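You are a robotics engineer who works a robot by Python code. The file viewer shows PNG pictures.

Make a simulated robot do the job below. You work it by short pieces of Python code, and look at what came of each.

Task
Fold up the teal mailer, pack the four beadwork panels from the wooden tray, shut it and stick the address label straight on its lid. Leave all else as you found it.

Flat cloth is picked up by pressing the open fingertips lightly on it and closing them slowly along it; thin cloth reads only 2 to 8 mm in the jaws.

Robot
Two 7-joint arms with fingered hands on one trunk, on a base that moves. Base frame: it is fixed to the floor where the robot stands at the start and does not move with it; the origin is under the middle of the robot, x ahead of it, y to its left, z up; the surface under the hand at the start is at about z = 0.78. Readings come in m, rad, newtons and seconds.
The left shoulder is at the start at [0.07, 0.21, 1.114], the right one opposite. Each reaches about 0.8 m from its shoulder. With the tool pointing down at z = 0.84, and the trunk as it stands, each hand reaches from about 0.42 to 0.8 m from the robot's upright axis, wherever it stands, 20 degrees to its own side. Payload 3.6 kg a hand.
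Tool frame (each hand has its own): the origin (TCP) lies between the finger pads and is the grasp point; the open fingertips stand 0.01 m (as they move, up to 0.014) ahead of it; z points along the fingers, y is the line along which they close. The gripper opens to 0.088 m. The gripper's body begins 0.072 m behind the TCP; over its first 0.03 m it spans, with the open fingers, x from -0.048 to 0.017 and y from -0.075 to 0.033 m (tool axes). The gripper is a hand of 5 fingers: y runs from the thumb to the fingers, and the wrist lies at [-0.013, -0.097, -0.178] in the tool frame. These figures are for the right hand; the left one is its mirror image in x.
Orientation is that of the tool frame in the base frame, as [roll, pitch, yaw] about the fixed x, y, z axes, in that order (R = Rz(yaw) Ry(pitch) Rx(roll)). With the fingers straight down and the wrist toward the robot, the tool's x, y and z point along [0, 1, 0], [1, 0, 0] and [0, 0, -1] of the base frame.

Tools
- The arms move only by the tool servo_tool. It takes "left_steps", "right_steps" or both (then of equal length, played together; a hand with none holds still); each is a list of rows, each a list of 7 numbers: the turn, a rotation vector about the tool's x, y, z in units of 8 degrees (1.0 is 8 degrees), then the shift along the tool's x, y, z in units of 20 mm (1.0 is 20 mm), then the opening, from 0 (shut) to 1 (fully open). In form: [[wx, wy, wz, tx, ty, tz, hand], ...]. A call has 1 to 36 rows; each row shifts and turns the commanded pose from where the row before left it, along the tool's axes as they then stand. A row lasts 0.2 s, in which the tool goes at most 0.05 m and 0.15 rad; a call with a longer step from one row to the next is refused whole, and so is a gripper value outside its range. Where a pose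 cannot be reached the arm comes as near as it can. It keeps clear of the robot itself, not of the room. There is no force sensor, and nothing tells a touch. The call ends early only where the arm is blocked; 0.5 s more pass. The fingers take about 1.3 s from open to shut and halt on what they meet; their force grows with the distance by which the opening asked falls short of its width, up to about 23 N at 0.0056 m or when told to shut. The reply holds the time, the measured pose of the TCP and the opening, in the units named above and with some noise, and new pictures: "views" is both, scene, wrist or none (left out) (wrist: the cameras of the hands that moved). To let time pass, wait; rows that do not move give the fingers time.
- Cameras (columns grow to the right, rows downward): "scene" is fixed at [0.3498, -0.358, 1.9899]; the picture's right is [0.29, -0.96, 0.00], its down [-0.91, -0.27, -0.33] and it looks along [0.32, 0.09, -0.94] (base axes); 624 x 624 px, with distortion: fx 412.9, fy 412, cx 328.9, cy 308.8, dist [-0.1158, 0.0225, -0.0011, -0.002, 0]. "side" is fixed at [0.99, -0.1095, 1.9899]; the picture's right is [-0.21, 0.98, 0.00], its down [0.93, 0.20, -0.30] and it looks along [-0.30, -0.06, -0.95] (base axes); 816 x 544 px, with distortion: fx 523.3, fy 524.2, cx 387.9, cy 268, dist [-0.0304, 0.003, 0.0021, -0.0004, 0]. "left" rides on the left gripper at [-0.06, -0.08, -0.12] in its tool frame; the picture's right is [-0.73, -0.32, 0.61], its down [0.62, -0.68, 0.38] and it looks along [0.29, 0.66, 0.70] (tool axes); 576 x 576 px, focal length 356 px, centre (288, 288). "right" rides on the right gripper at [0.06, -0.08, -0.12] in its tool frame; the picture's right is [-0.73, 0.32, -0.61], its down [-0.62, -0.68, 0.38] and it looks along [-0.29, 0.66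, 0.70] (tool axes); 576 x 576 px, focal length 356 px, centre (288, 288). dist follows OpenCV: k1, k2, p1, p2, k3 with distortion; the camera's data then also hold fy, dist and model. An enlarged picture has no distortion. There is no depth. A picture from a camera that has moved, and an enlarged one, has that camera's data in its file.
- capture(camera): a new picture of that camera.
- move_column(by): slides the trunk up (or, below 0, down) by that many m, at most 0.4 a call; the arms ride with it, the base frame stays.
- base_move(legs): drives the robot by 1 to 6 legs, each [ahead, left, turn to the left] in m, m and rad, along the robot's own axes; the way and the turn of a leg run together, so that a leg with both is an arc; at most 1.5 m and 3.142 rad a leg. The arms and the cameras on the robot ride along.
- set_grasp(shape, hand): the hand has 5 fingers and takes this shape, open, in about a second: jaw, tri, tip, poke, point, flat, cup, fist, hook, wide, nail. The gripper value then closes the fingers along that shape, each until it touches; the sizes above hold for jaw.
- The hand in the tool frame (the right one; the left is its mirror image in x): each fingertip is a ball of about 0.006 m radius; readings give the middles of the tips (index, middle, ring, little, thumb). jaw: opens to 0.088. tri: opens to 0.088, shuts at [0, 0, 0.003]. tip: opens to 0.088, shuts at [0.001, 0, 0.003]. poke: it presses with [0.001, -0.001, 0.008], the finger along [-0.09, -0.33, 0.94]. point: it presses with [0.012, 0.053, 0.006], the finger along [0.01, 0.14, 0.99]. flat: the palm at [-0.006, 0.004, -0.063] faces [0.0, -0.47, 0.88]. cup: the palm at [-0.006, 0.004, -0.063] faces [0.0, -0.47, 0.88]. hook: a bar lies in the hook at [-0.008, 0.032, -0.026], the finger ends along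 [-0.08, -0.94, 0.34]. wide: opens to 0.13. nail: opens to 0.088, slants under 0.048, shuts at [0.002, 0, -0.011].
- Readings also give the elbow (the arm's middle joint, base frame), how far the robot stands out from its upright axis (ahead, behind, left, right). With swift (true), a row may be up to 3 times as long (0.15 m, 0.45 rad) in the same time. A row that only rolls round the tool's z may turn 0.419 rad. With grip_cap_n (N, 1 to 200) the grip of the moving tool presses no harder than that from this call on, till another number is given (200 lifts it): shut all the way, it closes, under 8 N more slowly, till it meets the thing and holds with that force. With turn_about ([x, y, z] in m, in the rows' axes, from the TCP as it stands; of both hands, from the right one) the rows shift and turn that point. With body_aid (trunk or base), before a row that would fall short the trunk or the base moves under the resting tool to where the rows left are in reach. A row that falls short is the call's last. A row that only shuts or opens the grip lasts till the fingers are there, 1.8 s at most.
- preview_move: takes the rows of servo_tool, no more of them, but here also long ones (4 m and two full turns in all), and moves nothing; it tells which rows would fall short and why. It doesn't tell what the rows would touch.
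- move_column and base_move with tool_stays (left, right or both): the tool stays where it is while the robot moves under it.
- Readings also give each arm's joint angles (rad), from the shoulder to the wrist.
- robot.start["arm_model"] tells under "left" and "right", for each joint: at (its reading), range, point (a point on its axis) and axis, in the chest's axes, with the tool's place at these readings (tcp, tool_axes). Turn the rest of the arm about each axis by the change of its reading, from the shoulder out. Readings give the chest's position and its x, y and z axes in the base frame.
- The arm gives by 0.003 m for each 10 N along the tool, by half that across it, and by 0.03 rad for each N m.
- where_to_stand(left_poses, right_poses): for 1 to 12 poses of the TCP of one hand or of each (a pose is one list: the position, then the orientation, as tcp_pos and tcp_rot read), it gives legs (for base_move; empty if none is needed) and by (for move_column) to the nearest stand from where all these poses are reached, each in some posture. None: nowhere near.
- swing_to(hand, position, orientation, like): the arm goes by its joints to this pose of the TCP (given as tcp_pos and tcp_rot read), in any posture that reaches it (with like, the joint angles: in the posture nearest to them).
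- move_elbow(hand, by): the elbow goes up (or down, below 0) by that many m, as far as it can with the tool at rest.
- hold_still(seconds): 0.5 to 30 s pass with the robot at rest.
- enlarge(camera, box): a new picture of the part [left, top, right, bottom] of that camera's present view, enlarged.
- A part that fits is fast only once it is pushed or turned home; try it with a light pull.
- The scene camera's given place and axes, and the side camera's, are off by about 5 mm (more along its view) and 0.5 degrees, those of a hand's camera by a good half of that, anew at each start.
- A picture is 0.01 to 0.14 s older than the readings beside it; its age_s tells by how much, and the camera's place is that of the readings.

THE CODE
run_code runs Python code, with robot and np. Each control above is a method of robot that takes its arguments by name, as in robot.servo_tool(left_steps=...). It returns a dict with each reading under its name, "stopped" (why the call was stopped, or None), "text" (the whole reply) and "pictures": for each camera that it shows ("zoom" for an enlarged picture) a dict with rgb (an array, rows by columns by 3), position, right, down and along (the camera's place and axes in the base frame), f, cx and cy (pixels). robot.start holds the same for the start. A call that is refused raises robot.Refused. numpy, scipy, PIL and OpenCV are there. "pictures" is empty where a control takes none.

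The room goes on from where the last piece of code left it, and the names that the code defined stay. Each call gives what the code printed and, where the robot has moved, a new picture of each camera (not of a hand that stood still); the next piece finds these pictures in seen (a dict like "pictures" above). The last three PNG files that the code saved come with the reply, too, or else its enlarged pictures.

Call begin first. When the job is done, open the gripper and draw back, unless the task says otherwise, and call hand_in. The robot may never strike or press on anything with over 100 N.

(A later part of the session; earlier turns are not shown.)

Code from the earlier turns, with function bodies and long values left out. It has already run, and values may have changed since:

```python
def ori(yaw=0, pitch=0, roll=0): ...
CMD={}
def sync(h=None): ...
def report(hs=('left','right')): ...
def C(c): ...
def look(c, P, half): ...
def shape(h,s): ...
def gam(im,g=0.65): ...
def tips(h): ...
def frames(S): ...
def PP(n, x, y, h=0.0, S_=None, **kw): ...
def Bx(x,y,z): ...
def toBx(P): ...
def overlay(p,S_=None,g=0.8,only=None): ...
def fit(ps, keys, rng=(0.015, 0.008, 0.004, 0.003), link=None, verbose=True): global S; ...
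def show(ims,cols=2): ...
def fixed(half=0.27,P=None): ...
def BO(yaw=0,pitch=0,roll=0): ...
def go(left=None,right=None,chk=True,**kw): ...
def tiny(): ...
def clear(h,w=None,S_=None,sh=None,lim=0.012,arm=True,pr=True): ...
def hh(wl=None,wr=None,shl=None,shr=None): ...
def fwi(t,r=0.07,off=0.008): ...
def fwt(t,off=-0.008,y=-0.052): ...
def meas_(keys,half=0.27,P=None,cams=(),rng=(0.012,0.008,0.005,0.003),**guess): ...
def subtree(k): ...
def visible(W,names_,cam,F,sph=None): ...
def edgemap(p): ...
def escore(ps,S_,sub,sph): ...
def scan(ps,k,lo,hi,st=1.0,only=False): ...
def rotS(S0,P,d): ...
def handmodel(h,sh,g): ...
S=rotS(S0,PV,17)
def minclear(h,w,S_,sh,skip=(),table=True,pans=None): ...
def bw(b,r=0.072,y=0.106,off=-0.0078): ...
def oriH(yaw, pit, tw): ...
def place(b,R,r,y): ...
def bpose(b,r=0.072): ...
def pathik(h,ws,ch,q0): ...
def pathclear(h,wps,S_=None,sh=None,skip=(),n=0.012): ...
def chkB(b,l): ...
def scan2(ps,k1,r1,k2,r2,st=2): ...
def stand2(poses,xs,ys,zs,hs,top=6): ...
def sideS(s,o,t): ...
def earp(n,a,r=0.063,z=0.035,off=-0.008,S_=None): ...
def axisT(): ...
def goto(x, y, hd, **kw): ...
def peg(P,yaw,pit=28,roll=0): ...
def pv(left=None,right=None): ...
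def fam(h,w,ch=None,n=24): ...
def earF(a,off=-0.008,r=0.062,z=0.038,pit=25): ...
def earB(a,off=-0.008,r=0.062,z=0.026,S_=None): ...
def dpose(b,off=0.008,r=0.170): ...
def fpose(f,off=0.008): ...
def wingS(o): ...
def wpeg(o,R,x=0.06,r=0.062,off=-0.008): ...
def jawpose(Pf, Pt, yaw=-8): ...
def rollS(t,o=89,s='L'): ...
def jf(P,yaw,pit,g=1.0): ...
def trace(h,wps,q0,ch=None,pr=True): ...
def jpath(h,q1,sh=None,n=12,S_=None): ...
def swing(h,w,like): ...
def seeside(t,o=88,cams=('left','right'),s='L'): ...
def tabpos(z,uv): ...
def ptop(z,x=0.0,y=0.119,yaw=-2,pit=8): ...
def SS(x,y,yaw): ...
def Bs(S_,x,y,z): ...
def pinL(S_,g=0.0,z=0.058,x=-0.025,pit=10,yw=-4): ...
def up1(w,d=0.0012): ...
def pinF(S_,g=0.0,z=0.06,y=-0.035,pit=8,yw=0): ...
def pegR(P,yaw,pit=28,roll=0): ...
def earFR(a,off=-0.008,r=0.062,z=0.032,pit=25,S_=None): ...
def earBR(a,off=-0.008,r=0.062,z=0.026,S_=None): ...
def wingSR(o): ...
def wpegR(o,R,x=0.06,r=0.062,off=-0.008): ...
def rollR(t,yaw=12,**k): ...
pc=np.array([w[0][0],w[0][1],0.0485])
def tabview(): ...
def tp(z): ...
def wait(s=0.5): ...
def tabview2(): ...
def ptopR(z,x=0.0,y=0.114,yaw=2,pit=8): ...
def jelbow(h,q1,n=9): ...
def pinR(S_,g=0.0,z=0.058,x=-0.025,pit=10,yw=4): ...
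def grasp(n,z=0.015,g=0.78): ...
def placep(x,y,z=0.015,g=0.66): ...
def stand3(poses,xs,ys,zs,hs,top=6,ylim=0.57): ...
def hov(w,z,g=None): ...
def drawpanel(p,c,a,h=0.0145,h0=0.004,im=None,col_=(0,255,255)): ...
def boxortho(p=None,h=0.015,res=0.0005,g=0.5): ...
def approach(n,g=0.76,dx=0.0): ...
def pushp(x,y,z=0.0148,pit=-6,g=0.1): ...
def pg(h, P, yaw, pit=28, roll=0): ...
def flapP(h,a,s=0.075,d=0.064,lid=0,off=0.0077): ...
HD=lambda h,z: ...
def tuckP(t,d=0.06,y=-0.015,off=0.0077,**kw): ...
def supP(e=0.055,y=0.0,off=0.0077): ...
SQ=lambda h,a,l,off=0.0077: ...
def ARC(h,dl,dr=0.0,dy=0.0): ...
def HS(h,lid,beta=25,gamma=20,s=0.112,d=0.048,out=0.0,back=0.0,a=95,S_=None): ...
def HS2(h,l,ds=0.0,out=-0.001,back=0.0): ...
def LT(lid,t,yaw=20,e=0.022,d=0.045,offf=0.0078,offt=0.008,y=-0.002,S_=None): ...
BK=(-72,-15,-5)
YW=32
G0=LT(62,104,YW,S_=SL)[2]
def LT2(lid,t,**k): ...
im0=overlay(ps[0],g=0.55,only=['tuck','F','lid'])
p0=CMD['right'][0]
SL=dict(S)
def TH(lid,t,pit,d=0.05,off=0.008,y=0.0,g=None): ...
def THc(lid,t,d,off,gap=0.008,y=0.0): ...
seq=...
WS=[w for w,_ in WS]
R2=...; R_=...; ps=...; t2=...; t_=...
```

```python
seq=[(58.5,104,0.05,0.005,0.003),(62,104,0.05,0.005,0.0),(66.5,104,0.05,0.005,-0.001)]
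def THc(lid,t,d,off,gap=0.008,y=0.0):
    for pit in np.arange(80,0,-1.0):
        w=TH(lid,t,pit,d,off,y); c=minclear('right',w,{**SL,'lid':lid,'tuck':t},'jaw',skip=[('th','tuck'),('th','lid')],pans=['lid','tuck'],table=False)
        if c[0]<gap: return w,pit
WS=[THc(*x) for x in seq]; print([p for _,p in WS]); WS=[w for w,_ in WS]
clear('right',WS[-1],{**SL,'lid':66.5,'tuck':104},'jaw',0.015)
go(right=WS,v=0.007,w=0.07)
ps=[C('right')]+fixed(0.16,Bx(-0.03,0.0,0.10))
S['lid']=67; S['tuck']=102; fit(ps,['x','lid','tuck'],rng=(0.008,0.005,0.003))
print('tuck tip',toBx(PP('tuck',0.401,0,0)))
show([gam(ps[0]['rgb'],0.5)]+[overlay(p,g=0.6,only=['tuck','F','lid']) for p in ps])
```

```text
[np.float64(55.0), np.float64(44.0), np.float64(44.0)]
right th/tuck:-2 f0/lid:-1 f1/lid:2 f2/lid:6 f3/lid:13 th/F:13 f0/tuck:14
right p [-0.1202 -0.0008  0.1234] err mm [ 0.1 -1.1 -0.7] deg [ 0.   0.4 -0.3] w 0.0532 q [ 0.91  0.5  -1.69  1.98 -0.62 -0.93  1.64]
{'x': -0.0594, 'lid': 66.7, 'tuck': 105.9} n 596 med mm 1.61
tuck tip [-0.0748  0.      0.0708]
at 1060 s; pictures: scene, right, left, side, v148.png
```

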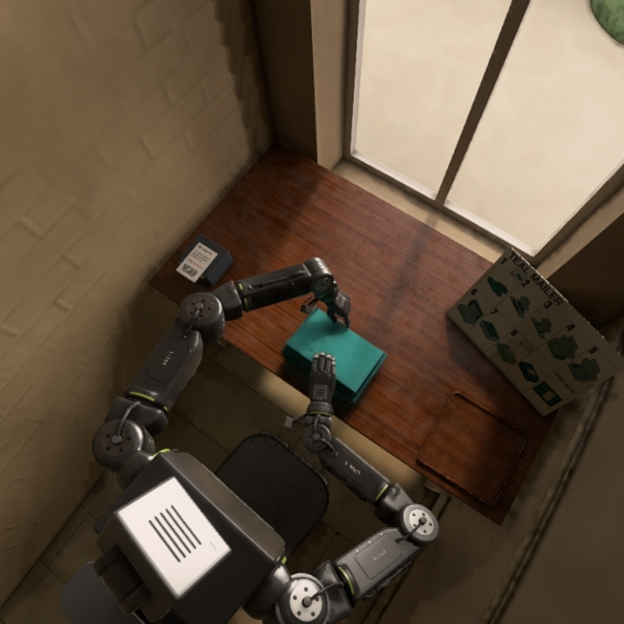

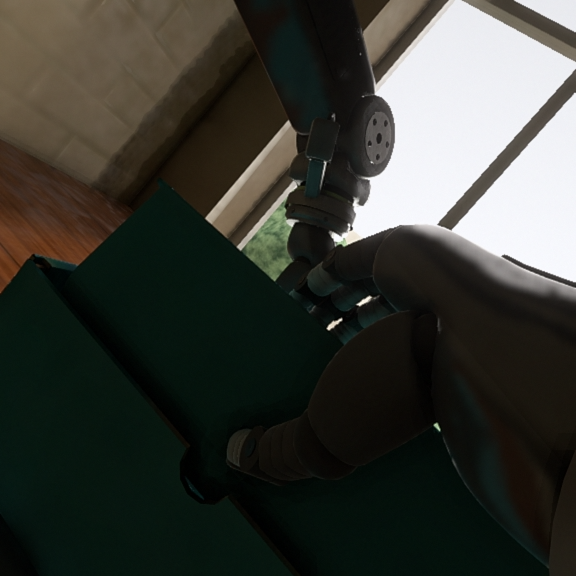

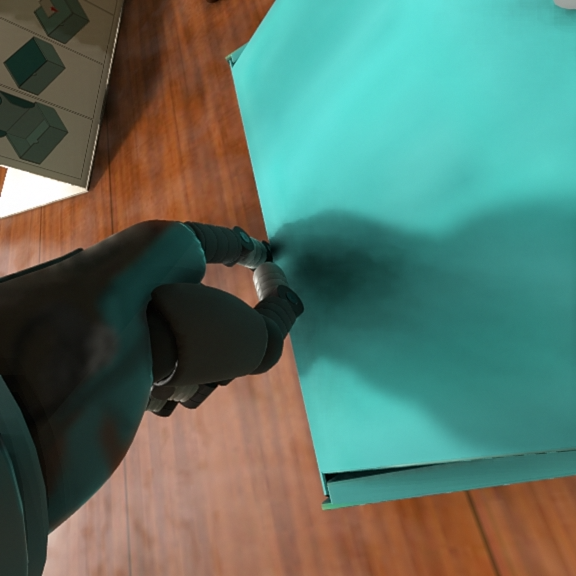

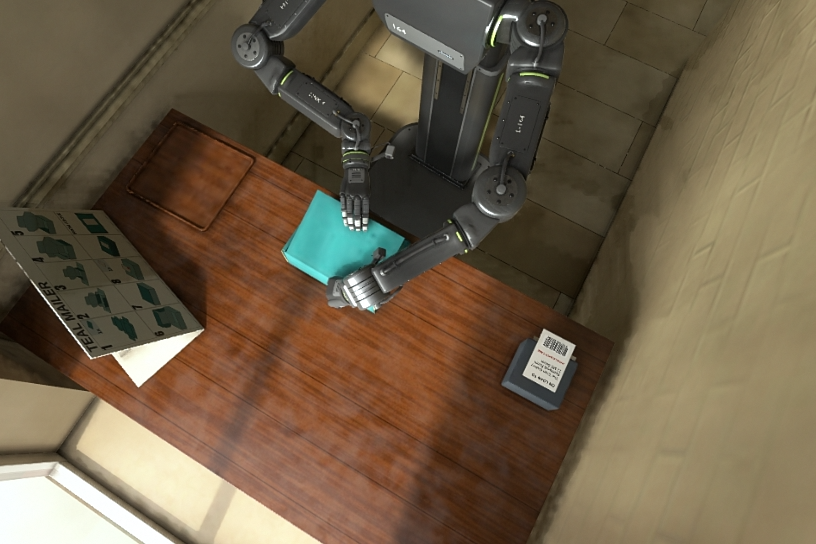

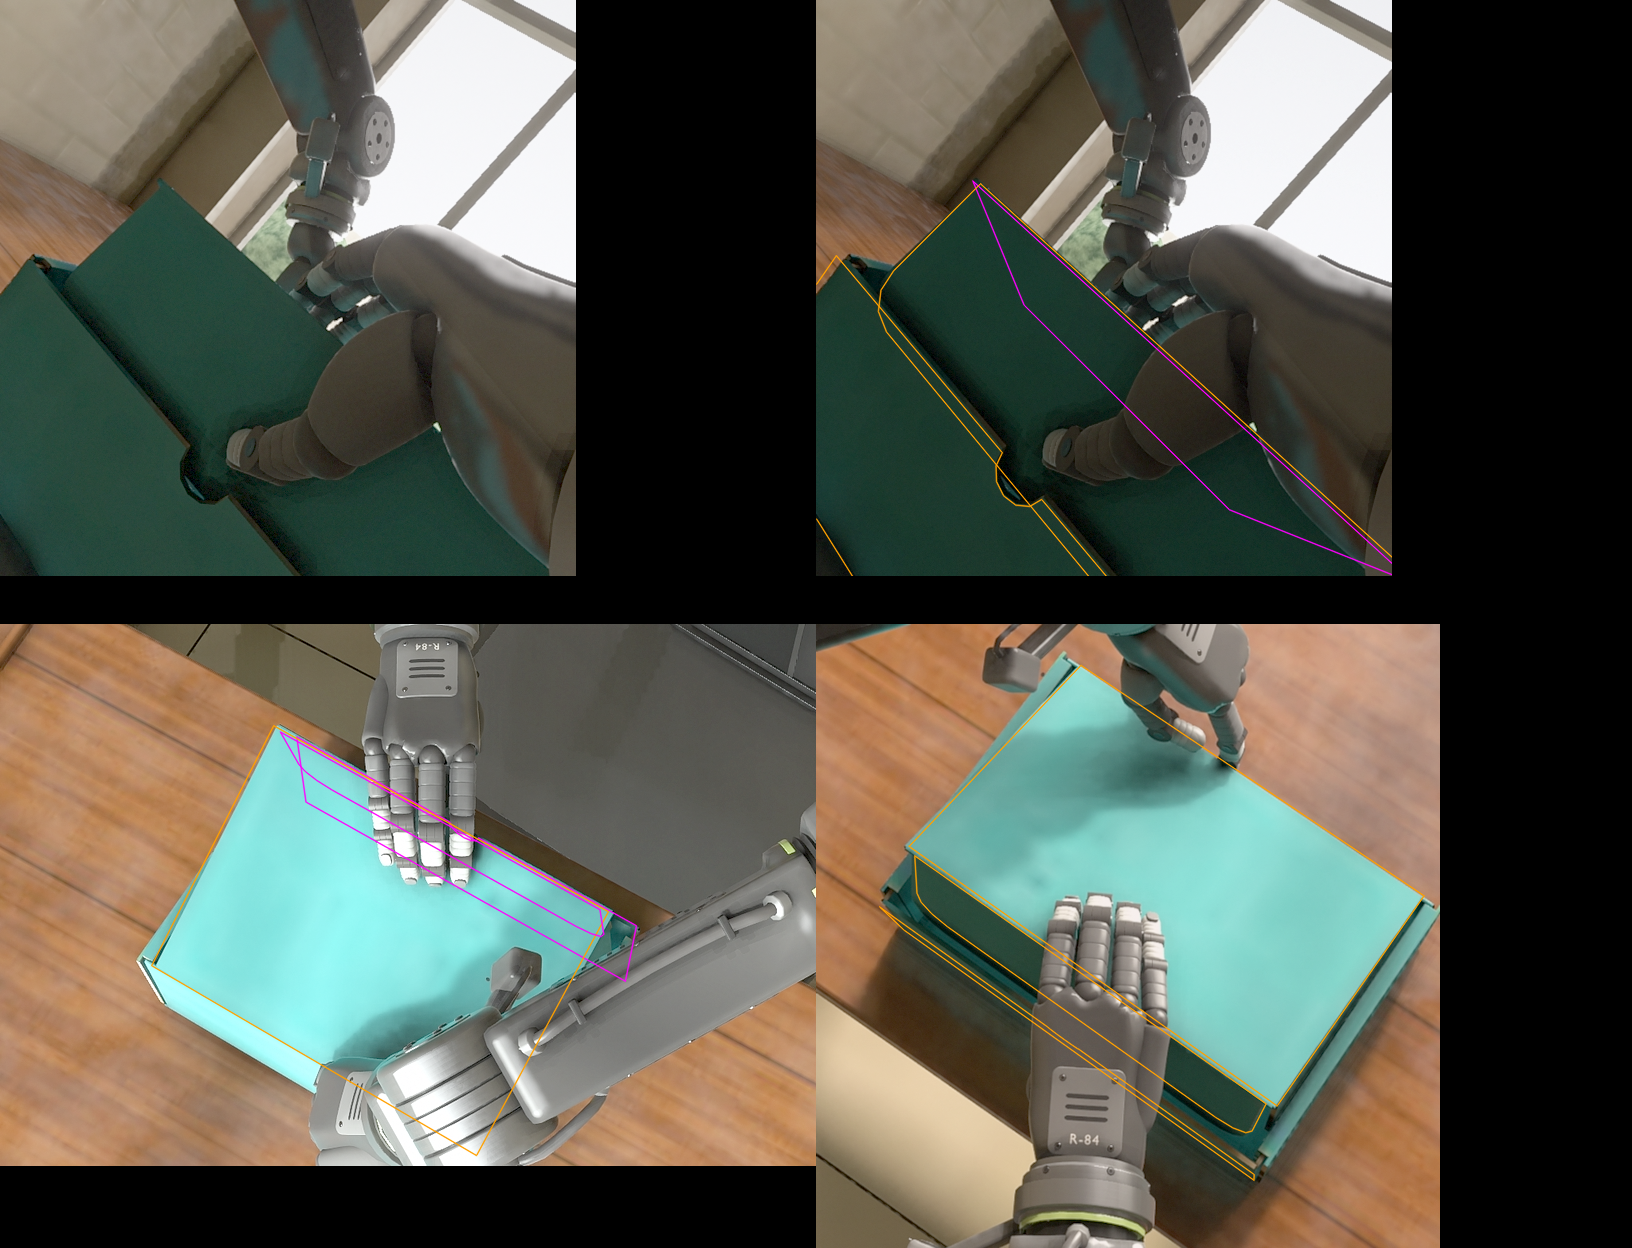

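```python
SL=dict(S); ty=0.0065+0.0435*G0; IF=np.array([0.005,ty,0.003])
R2,t2=frames(SL)['lid']; f0=(CMD['right'][0]+CMD['right'][1]@IF-t2)@R2; print(f0)
def FP(lid,pit,e=None,off=0.0075,yaw=YW,y=None): R=BO(yaw,pit); return (PP('lid',f0[0] if e is None else 0.324-e,f0[1] if y is None else y,-off,S_=SL,lid=lid)-R@IF,R,G0)
seq=[(67.2,36),(69,26),(73,16),(78,10),(84,8),(89,8)]
WS=[FP(*x) for x in seq]
for w_,x in zip(WS,seq): clear('right',w_,{**SL,'lid':x[0],'tuck':97 if x[0]<75 else 90},'jaw',0.012)
go(right=WS,v=0.007,w=0.07); wait(0.5)
ps=[C('right')]+fixed(0.16,Bx(-0.0,0.0,0.08))
S['lid']=89; S['tuck']=89; fit(ps,['x','y','yaw','lid','F'],rng=(0.008,0.005,0.003))
print('finger',toBx(tips('right')[0]))
show([gam(ps[0]['rgb'],0.5)]+[overlay(p,g=0.6,only=['F','lid','oL','oR']) for p in ps])
```

```text
[ 0.3018  0.0287 -0.0064]
right f0/lid:0 th/tuck:0 f1/lid:3 f2/lid:7
right f0/lid:0 f1/lid:2 f2/lid:7 th/tuck:8
right f0/lid:0 f1/lid:2 f2/lid:7
right f0/lid:0 f1/lid:1 f2/lid:6
right f0/lid:0 f1/lid:1 f2/lid:4
right f0/lid:0 f1/lid:0 f2/lid:3 th/F:11
right p [-0.1392 -0.004   0.0927] err mm [ 0.5 -1.   0.1] deg [-0.1 -0.1 -0.1] w 0.053 q [ 1.21  0.38 -1.76  1.94  0.38 -1.06  1.27]
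{'x': -0.0611, 'y': -0.0125, 'yaw': -0.9, 'lid': 142.0, 'F': 85.2} n 588 med mm 1.12
finger [-0.054   0.0289  0.0911]
at 1063 s; pictures: scene, right, side, v149.png
```

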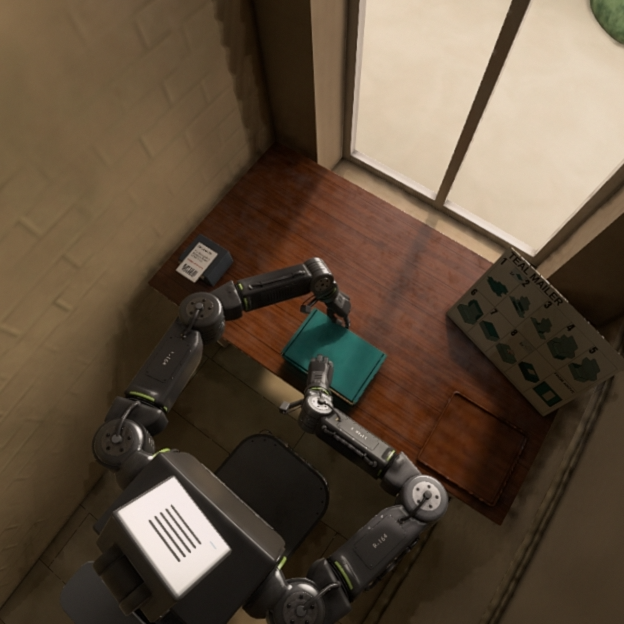

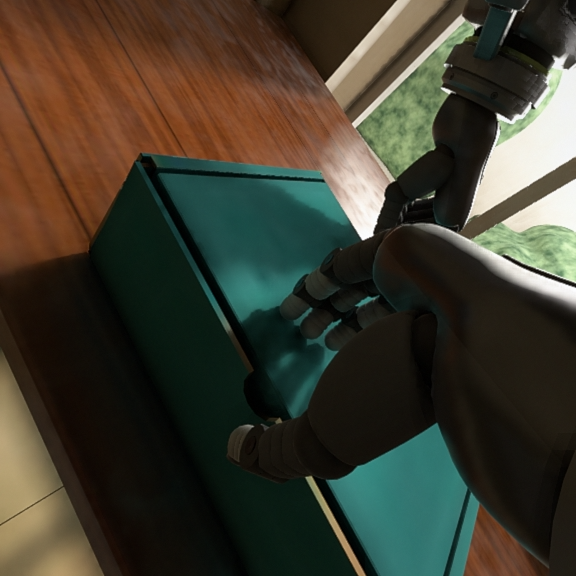

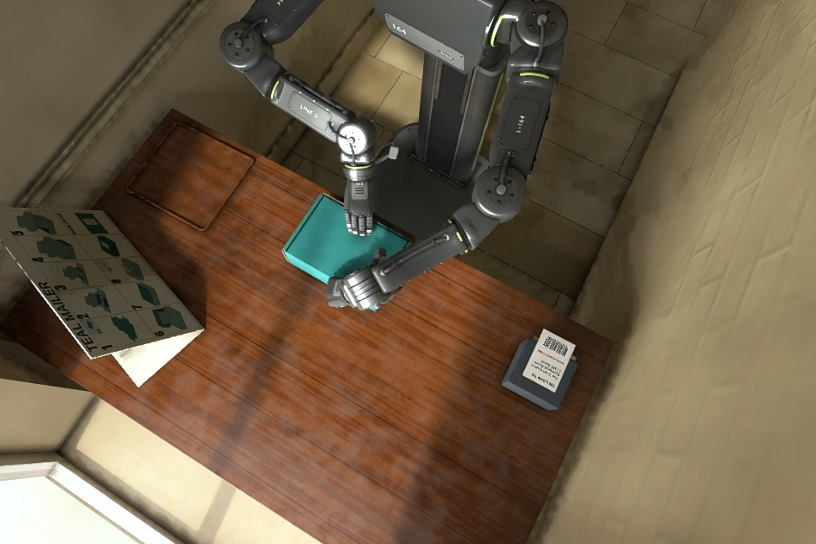

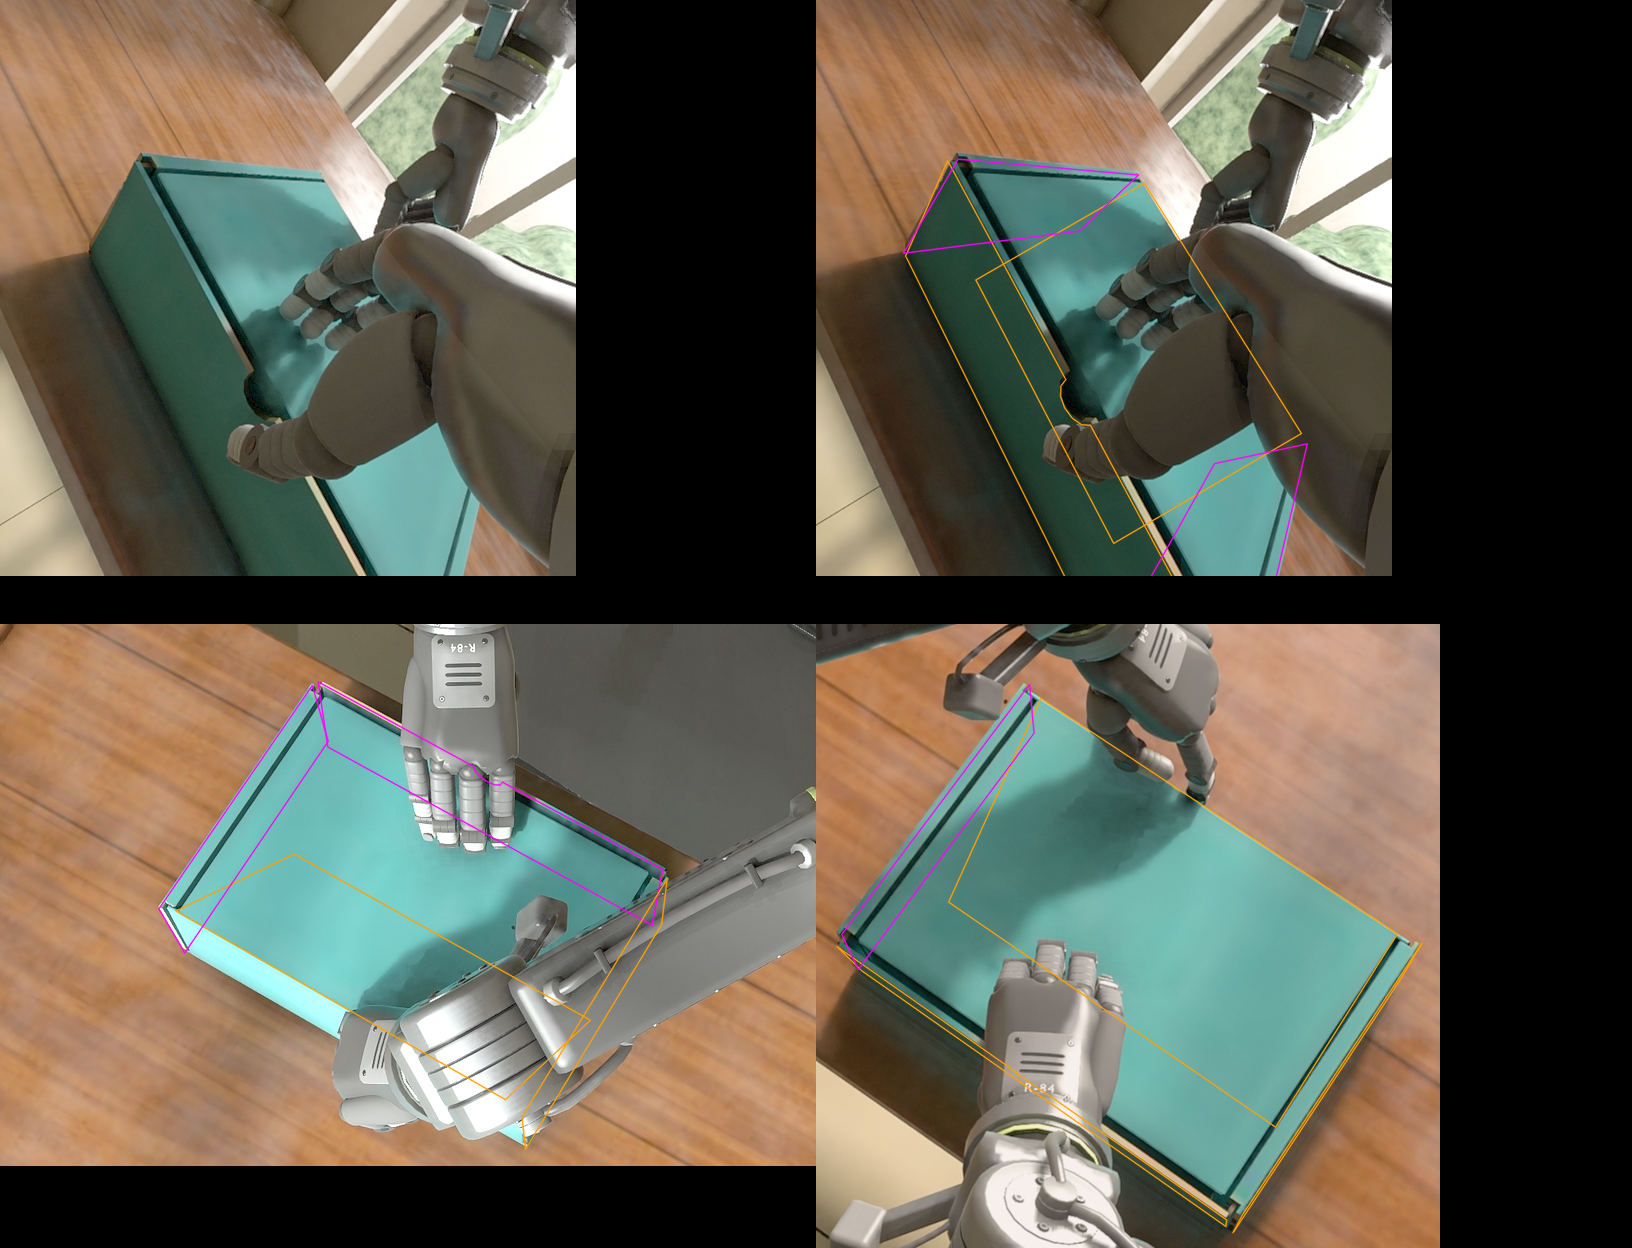

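```python
S['lid']=90; S['tuck']=89; S['x']=-0.0602; S['yaw']=-1.1; SL=dict(S)
e0=0.324-f0[0]
wa=FP(89.3,22,e=e0); print('thumb',toBx(wa[0]+wa[1]@[0,-ty,0.003]))
go(right=[wa],v=0.006,w=0.07)
wb=FP(89.7,22,e=e0+0.0165); print('thumb',toBx(wb[0]+wb[1]@[0,-ty,0.003]))
go(right=[wb],v=0.004); wait(0.5); report()
print('thumb',toBx(tips('right')[4]),'finger',toBx(tips('right')[0]),'left',toBx(tips('left')[0]))
show([gam(C('right')['rgb'],0.6)]+[gam(p['rgb'],0.7) for p in fixed(0.15,Bx(-0.0,0.0,0.08))])
```

```text
thumb [-0.104  -0.0073  0.0692]
right p [-0.1404 -0.004   0.0814] err mm [-0.9 -1.  -2.7] deg [-0.2  0.2 -0.2] w 0.0537 q [ 1.07  0.44 -1.76  1.98 -0.05 -1.    1.41]
thumb [-0.0875 -0.0073  0.0682]
right p [-0.1229 -0.0039  0.0819] err mm [ 0.1 -0.6 -1.2] deg [-0.2  0.4 -0.2] w 0.055 q [ 1.09  0.43 -1.77  1.93 -0.02 -0.96  1.42]
left p [0.0245 0.055  0.0822] err mm [-0.9 -0.2 -1.8] deg [0.1 0.1 0.2] w 0.0806 q [ 1.29  0.42 -1.52  0.91  1.74 -1.14 -0.79]
right p [-0.1227 -0.004   0.0818] err mm [ 0.3 -0.7 -1.3] deg [-0.2  0.4 -0.2] w 0.0534 q [ 1.09  0.43 -1.77  1.93 -0.02 -0.96  1.42]
thumb [-0.0891 -0.0087  0.0674] finger [-0.0386  0.0277  0.0897] left [0.0874 0.0171 0.0691]
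at 1067 s; pictures: scene, right, left, side, v150.png
```

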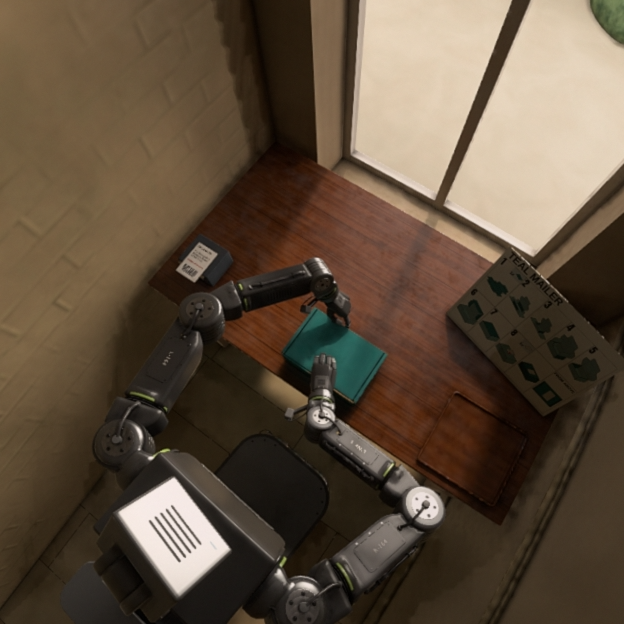

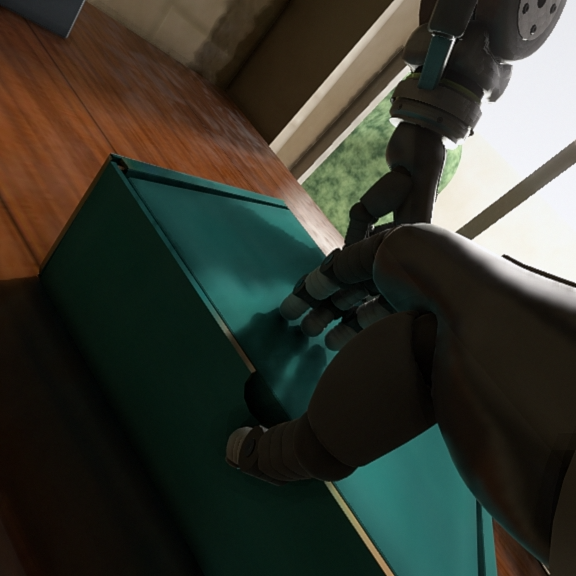

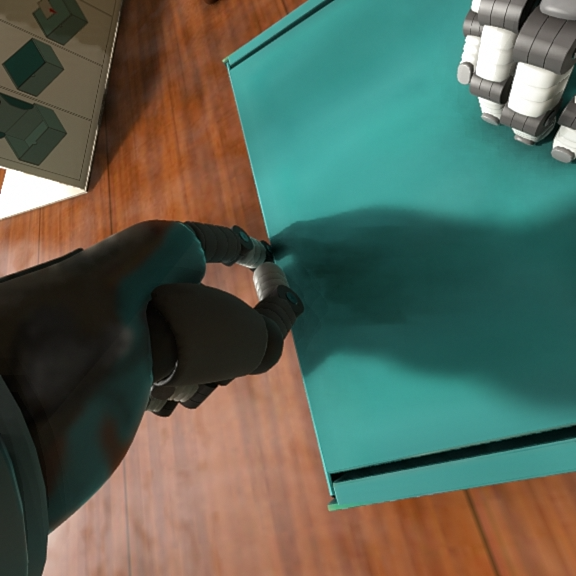

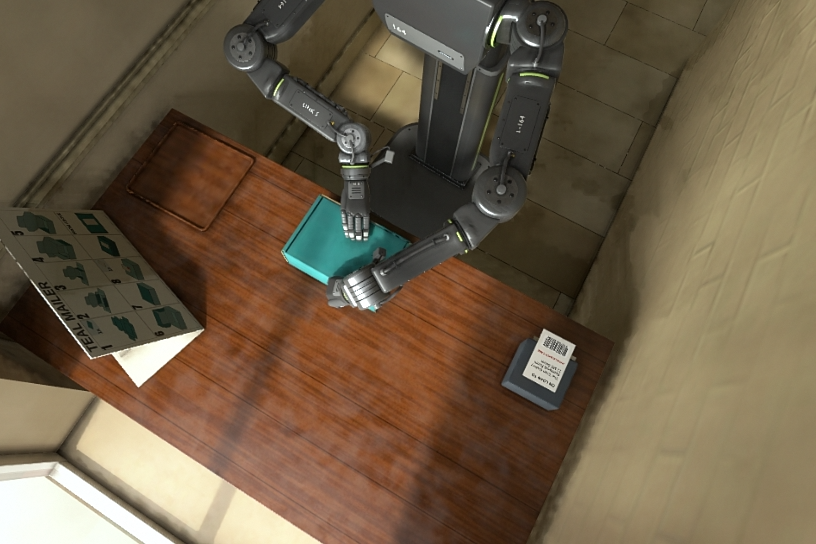

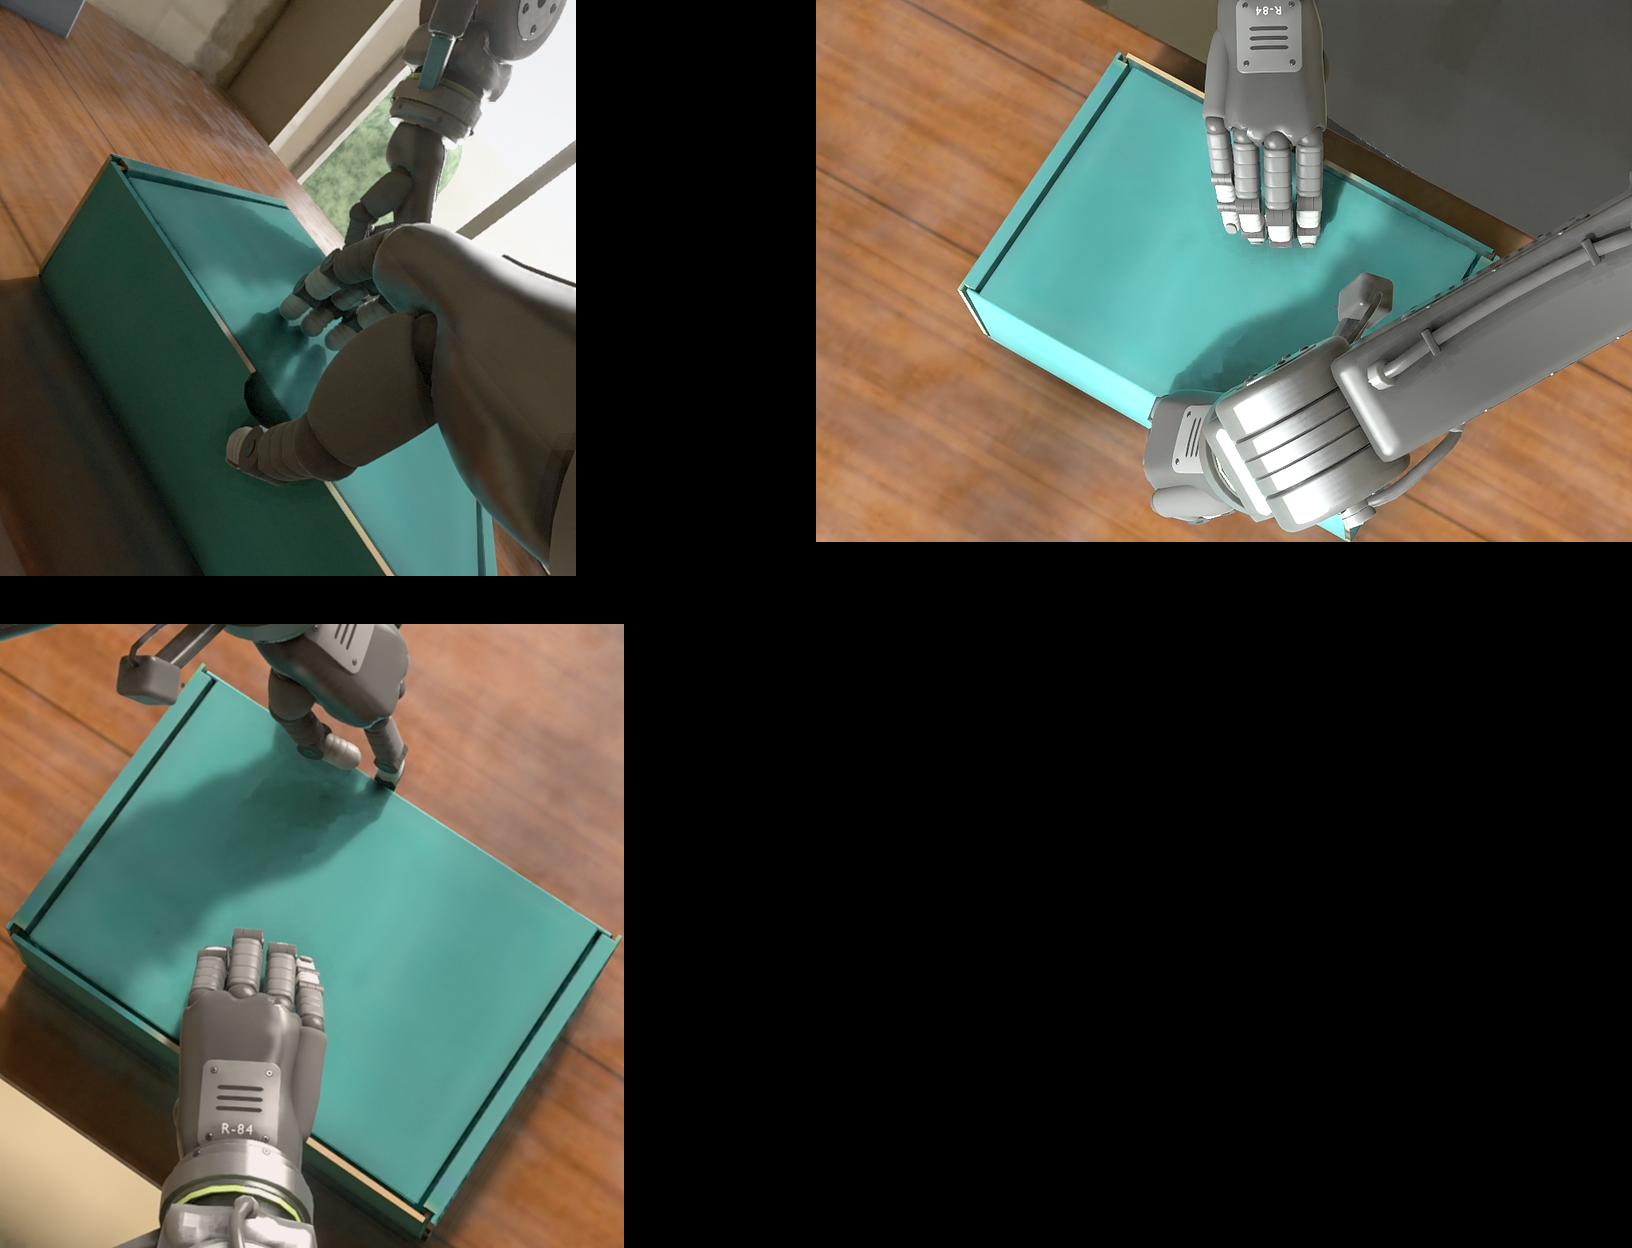

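```python
wait(25)
p0=CMD['right'][0]
go(right=[(p0+[-0.012,0,0.002],),(p0+[-0.018,0,0.012],)],v=0.004)
go(left=[(CMD['left'][0]+[0.015,0,0.005],)],v=0.006)
wl=[pg('left',Bx(0.115,0.03,0.14),*BK),pg('left',Bx(0.06,0.20,0.19),-65,10,0),pg('left',Bx(-0.03,0.22,0.17),-60,20,0)]
wr=[(p0+[-0.03,0,0.06],),(Bx(-0.08,-0.14,0.19),BO(50,15)),pg('right',Bx(-0.03,-0.22,0.17),-60,20,0)[:2]]
go(left=wl,right=wr,v=0.025); wait(1.0)
ps=fixed(0.15,Bx(-0.0,0.0,0.08))+[C('right'),C('left')]
S['lid']=89.5; S['F']=88; S['B']=90; fit(ps,['x','y','yaw'],rng=(0.005,0.003)); scan(ps,'lid',75,94,0.5,only=True); scan(ps,'F',82,93,0.5,only=True)
show([gam(p['rgb'],0.7) for p in ps])
```

```text
right p [-0.1417 -0.0042  0.092 ] err mm [-0.6 -0.9 -3.1] deg [-0.3  0.3 -0.1] w 0.0528 q [ 1.09  0.45 -1.76  2.01 -0.02 -1.02  1.4 ]
left p [0.0373 0.0547 0.0865] err mm [-3.1 -0.4 -2.5] deg [ 0.1  0.1 -0.1] w 0.0806 q [ 1.3   0.36 -1.5   0.78  1.76 -1.18 -0.86]
left p [-0.1022  0.2576  0.1532] err mm [-3.3  1.4 -1.3] deg [ 0.  0. -0.] w 0.0806 q [ 0.77  1.48 -1.14  1.75  2.51 -0.66 -1.4 ]
right p [-0.1108 -0.2809  0.1486] err mm [-0.5  0.6 -2.4] deg [0.1 0.2 0.1] w 0.0529 q [ 0.58  1.05 -0.73  1.76  1.85 -0.82 -0.9 ]
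{'x': -0.06, 'y': -0.012, 'yaw': -0.6} n 1277 med mm 1.41
lid=93.0(0.30/0.23) F=89.0(0.33/0.25)
at 1101 s; pictures: scene, right, left, side, v151.png
```

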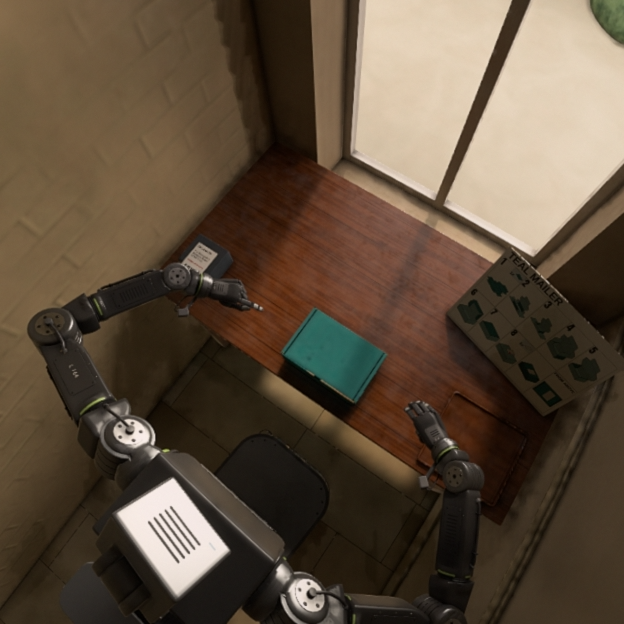

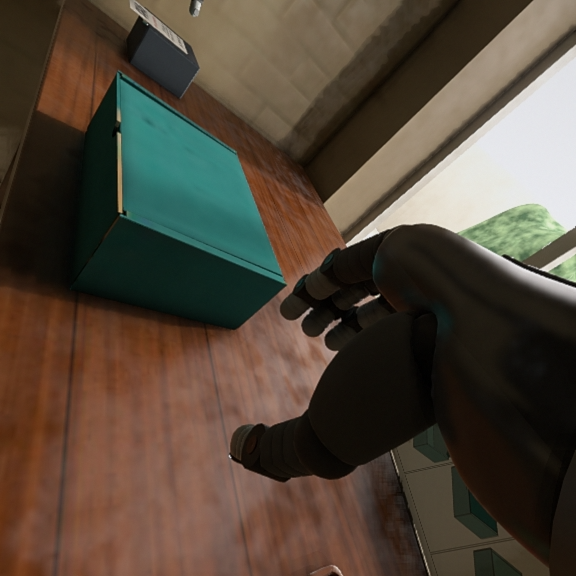

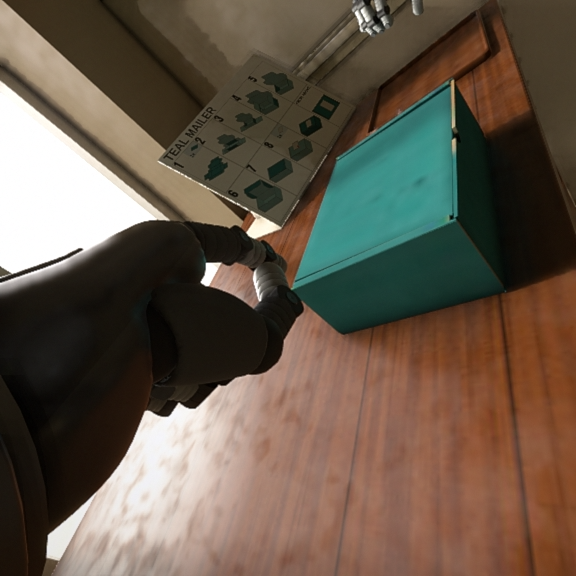

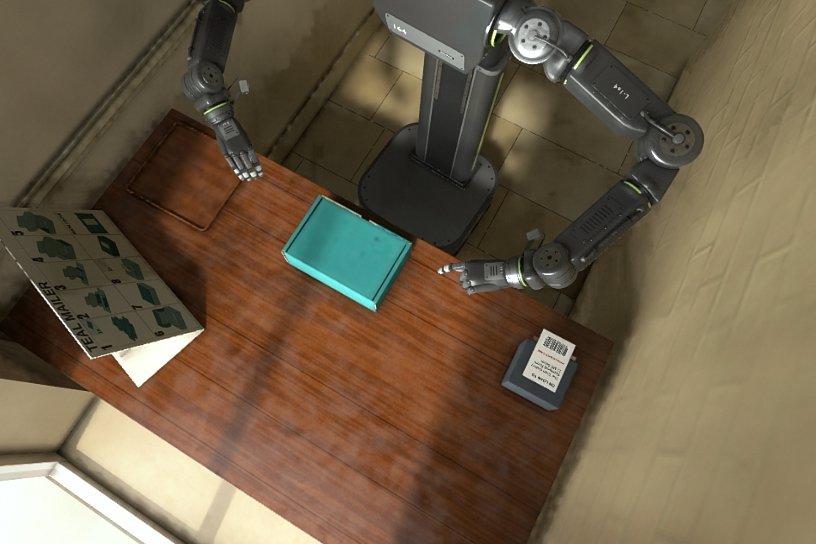

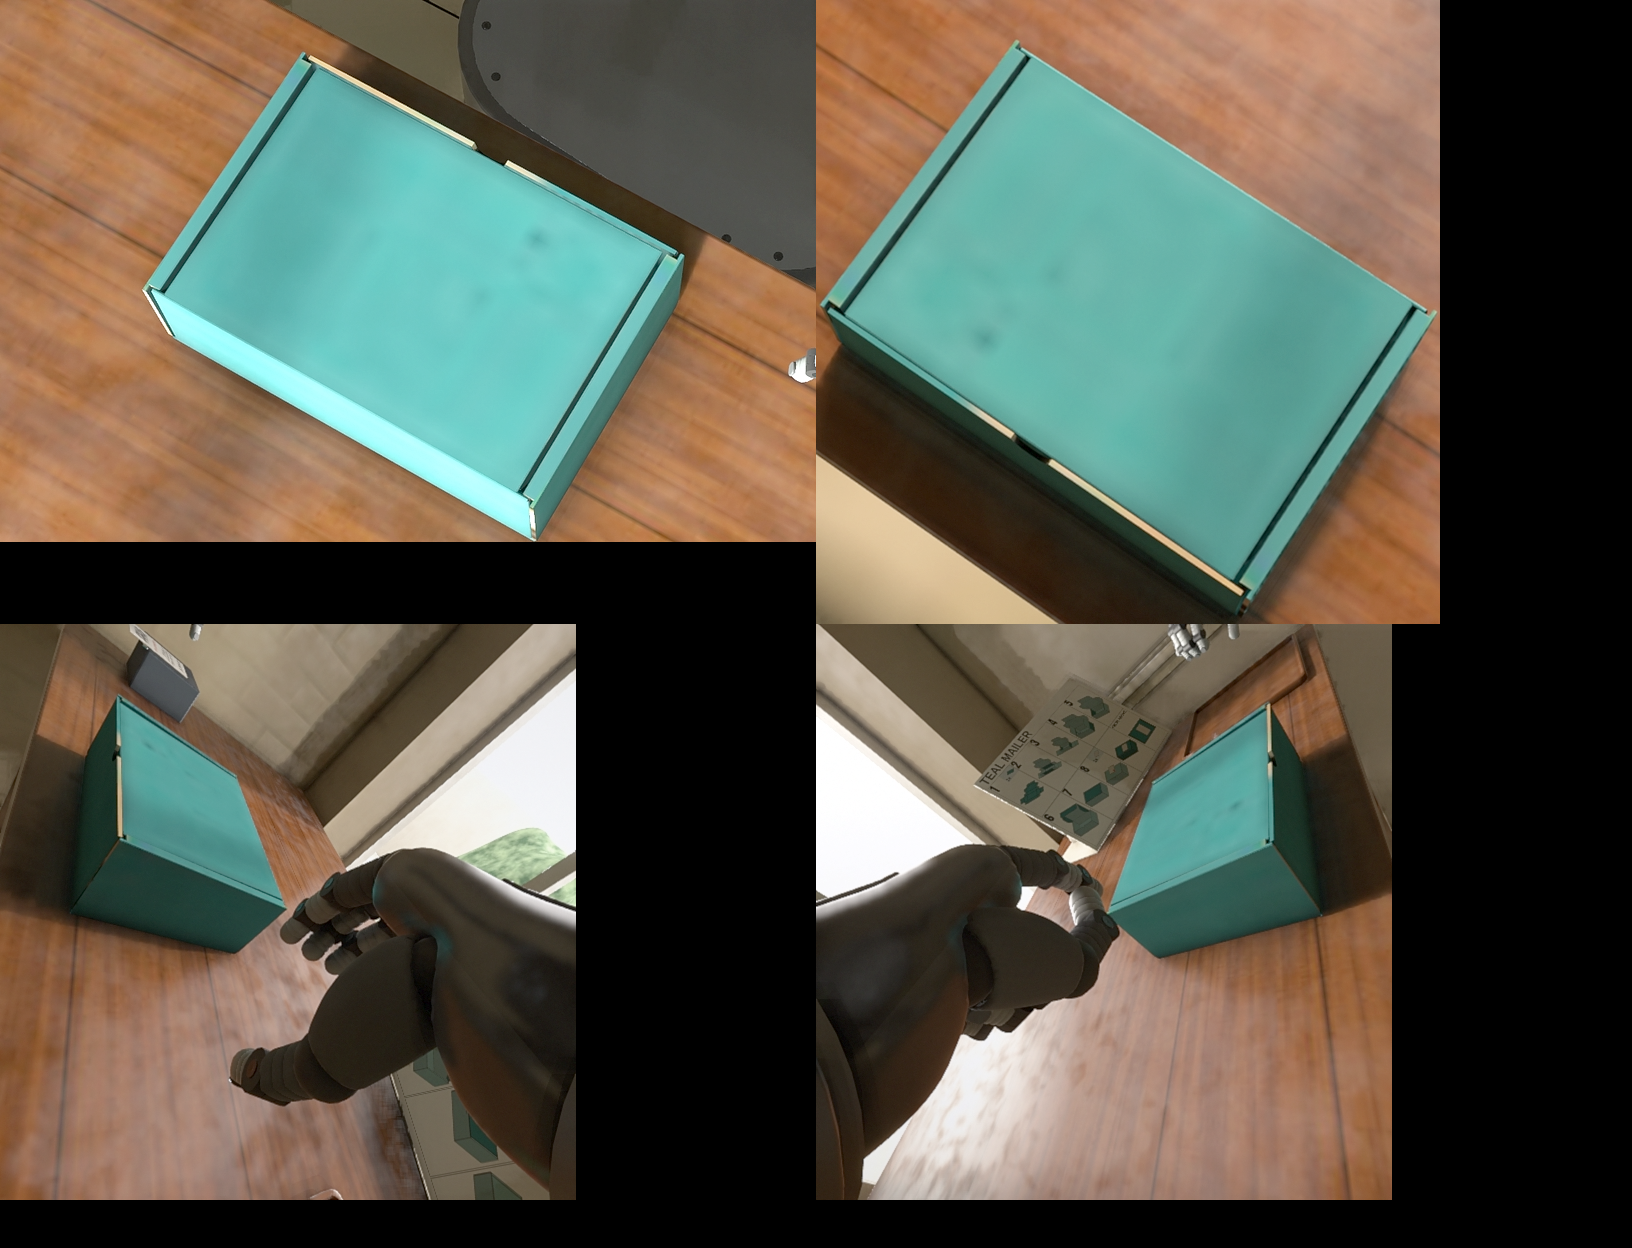

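```python
S['lid']=90.8; S['F']=89.5
shape('left','jaw'); sync()
go(left=[(Bx(-0.08,0.24,0.20),ori(-20,15),0.6),((-0.22,0.33,0.20),ori(15,25),0.6)],v=0.025); wait(0.5)
LP=np.array([-0.06,0.49,0.09])
pa=look('side',LP,0.09); pb=look('scene',LP,0.09); pc=C('left'); pd=look('right',LP,0.10)
show([pa,pb,pc,pd])
```

```text
left jaw 0.0825 [[-0.0048, 0.0496, 0.0017], [0.009, 0.0458, 0.0042], [0.0225, 0.0411, 0.0023], [0.0372, 0.0363, -0.0118], [-0.0013, -0.046, 0.0029]]
PREVIEW: ['left hand would fall short: row 9, 10, 11 (row 9: joint 4 at its end (1 is at the shoulder); short by 0.025 m and 0.122 rad; the last pose is in reach with the trunk moved by 0.1 m; with body_aid the robot looks for a place from which the rows are in reach)']
Traceback (most recent call last):
  File "code218", line 3, in <module>
    go(left=[(Bx(-0.08,0.24,0.20),ori(-20,15),0.6),((-0.22,0.33,0.20),ori(15,25),0.6)],v=0.025); wait(0.5)
    ~~^^^^^^^^^^^^^^^^^^^^^^^^^^^^^^^^^^^^^^^^^^^^^^^^^^^^^^^^^^^^^^^^^^^^^^^^^^^^^^^^^^^^^^^^^
  File "code28", line 13, in go
    print('PREVIEW:',[l for l in t.split('\n') if 'fingertips at' not in l]); raise Stop()
                                                                              ^^^^^^^^^^^^
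Stop
at 1102 s; pictures: scene, side
```

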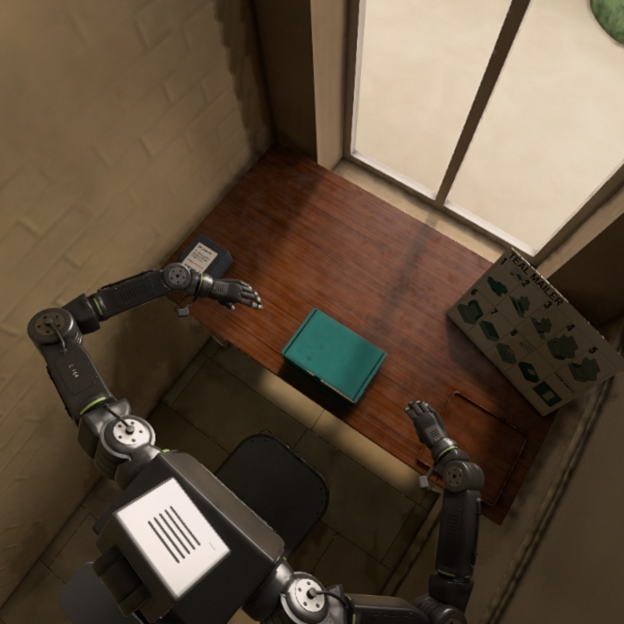

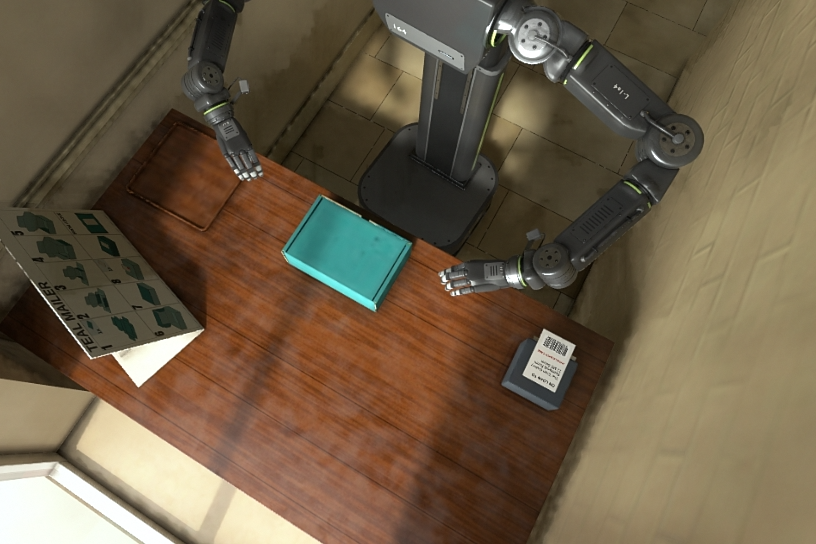

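```python
go(left=[((-0.10,0.17,0.19),ori(-30,15),0.6)],v=0.025); wait(0.5)
LP=np.array([-0.06,0.49,0.09])
pa=look('side',LP,0.09); pb=look('scene',LP,0.09); pd=look('right',LP,0.10)
show([pa,pb,pd])
```

```text
left p [-0.0979  0.1708  0.1902] err mm [2.1 0.8 0.2] deg [-0.2  0.  -0.2] w 0.0542 q [ 0.95  1.42 -1.22  2.24  0.79 -0.61  0.7 ]
at 1105 s; pictures: scene, left, side, v152.png
```

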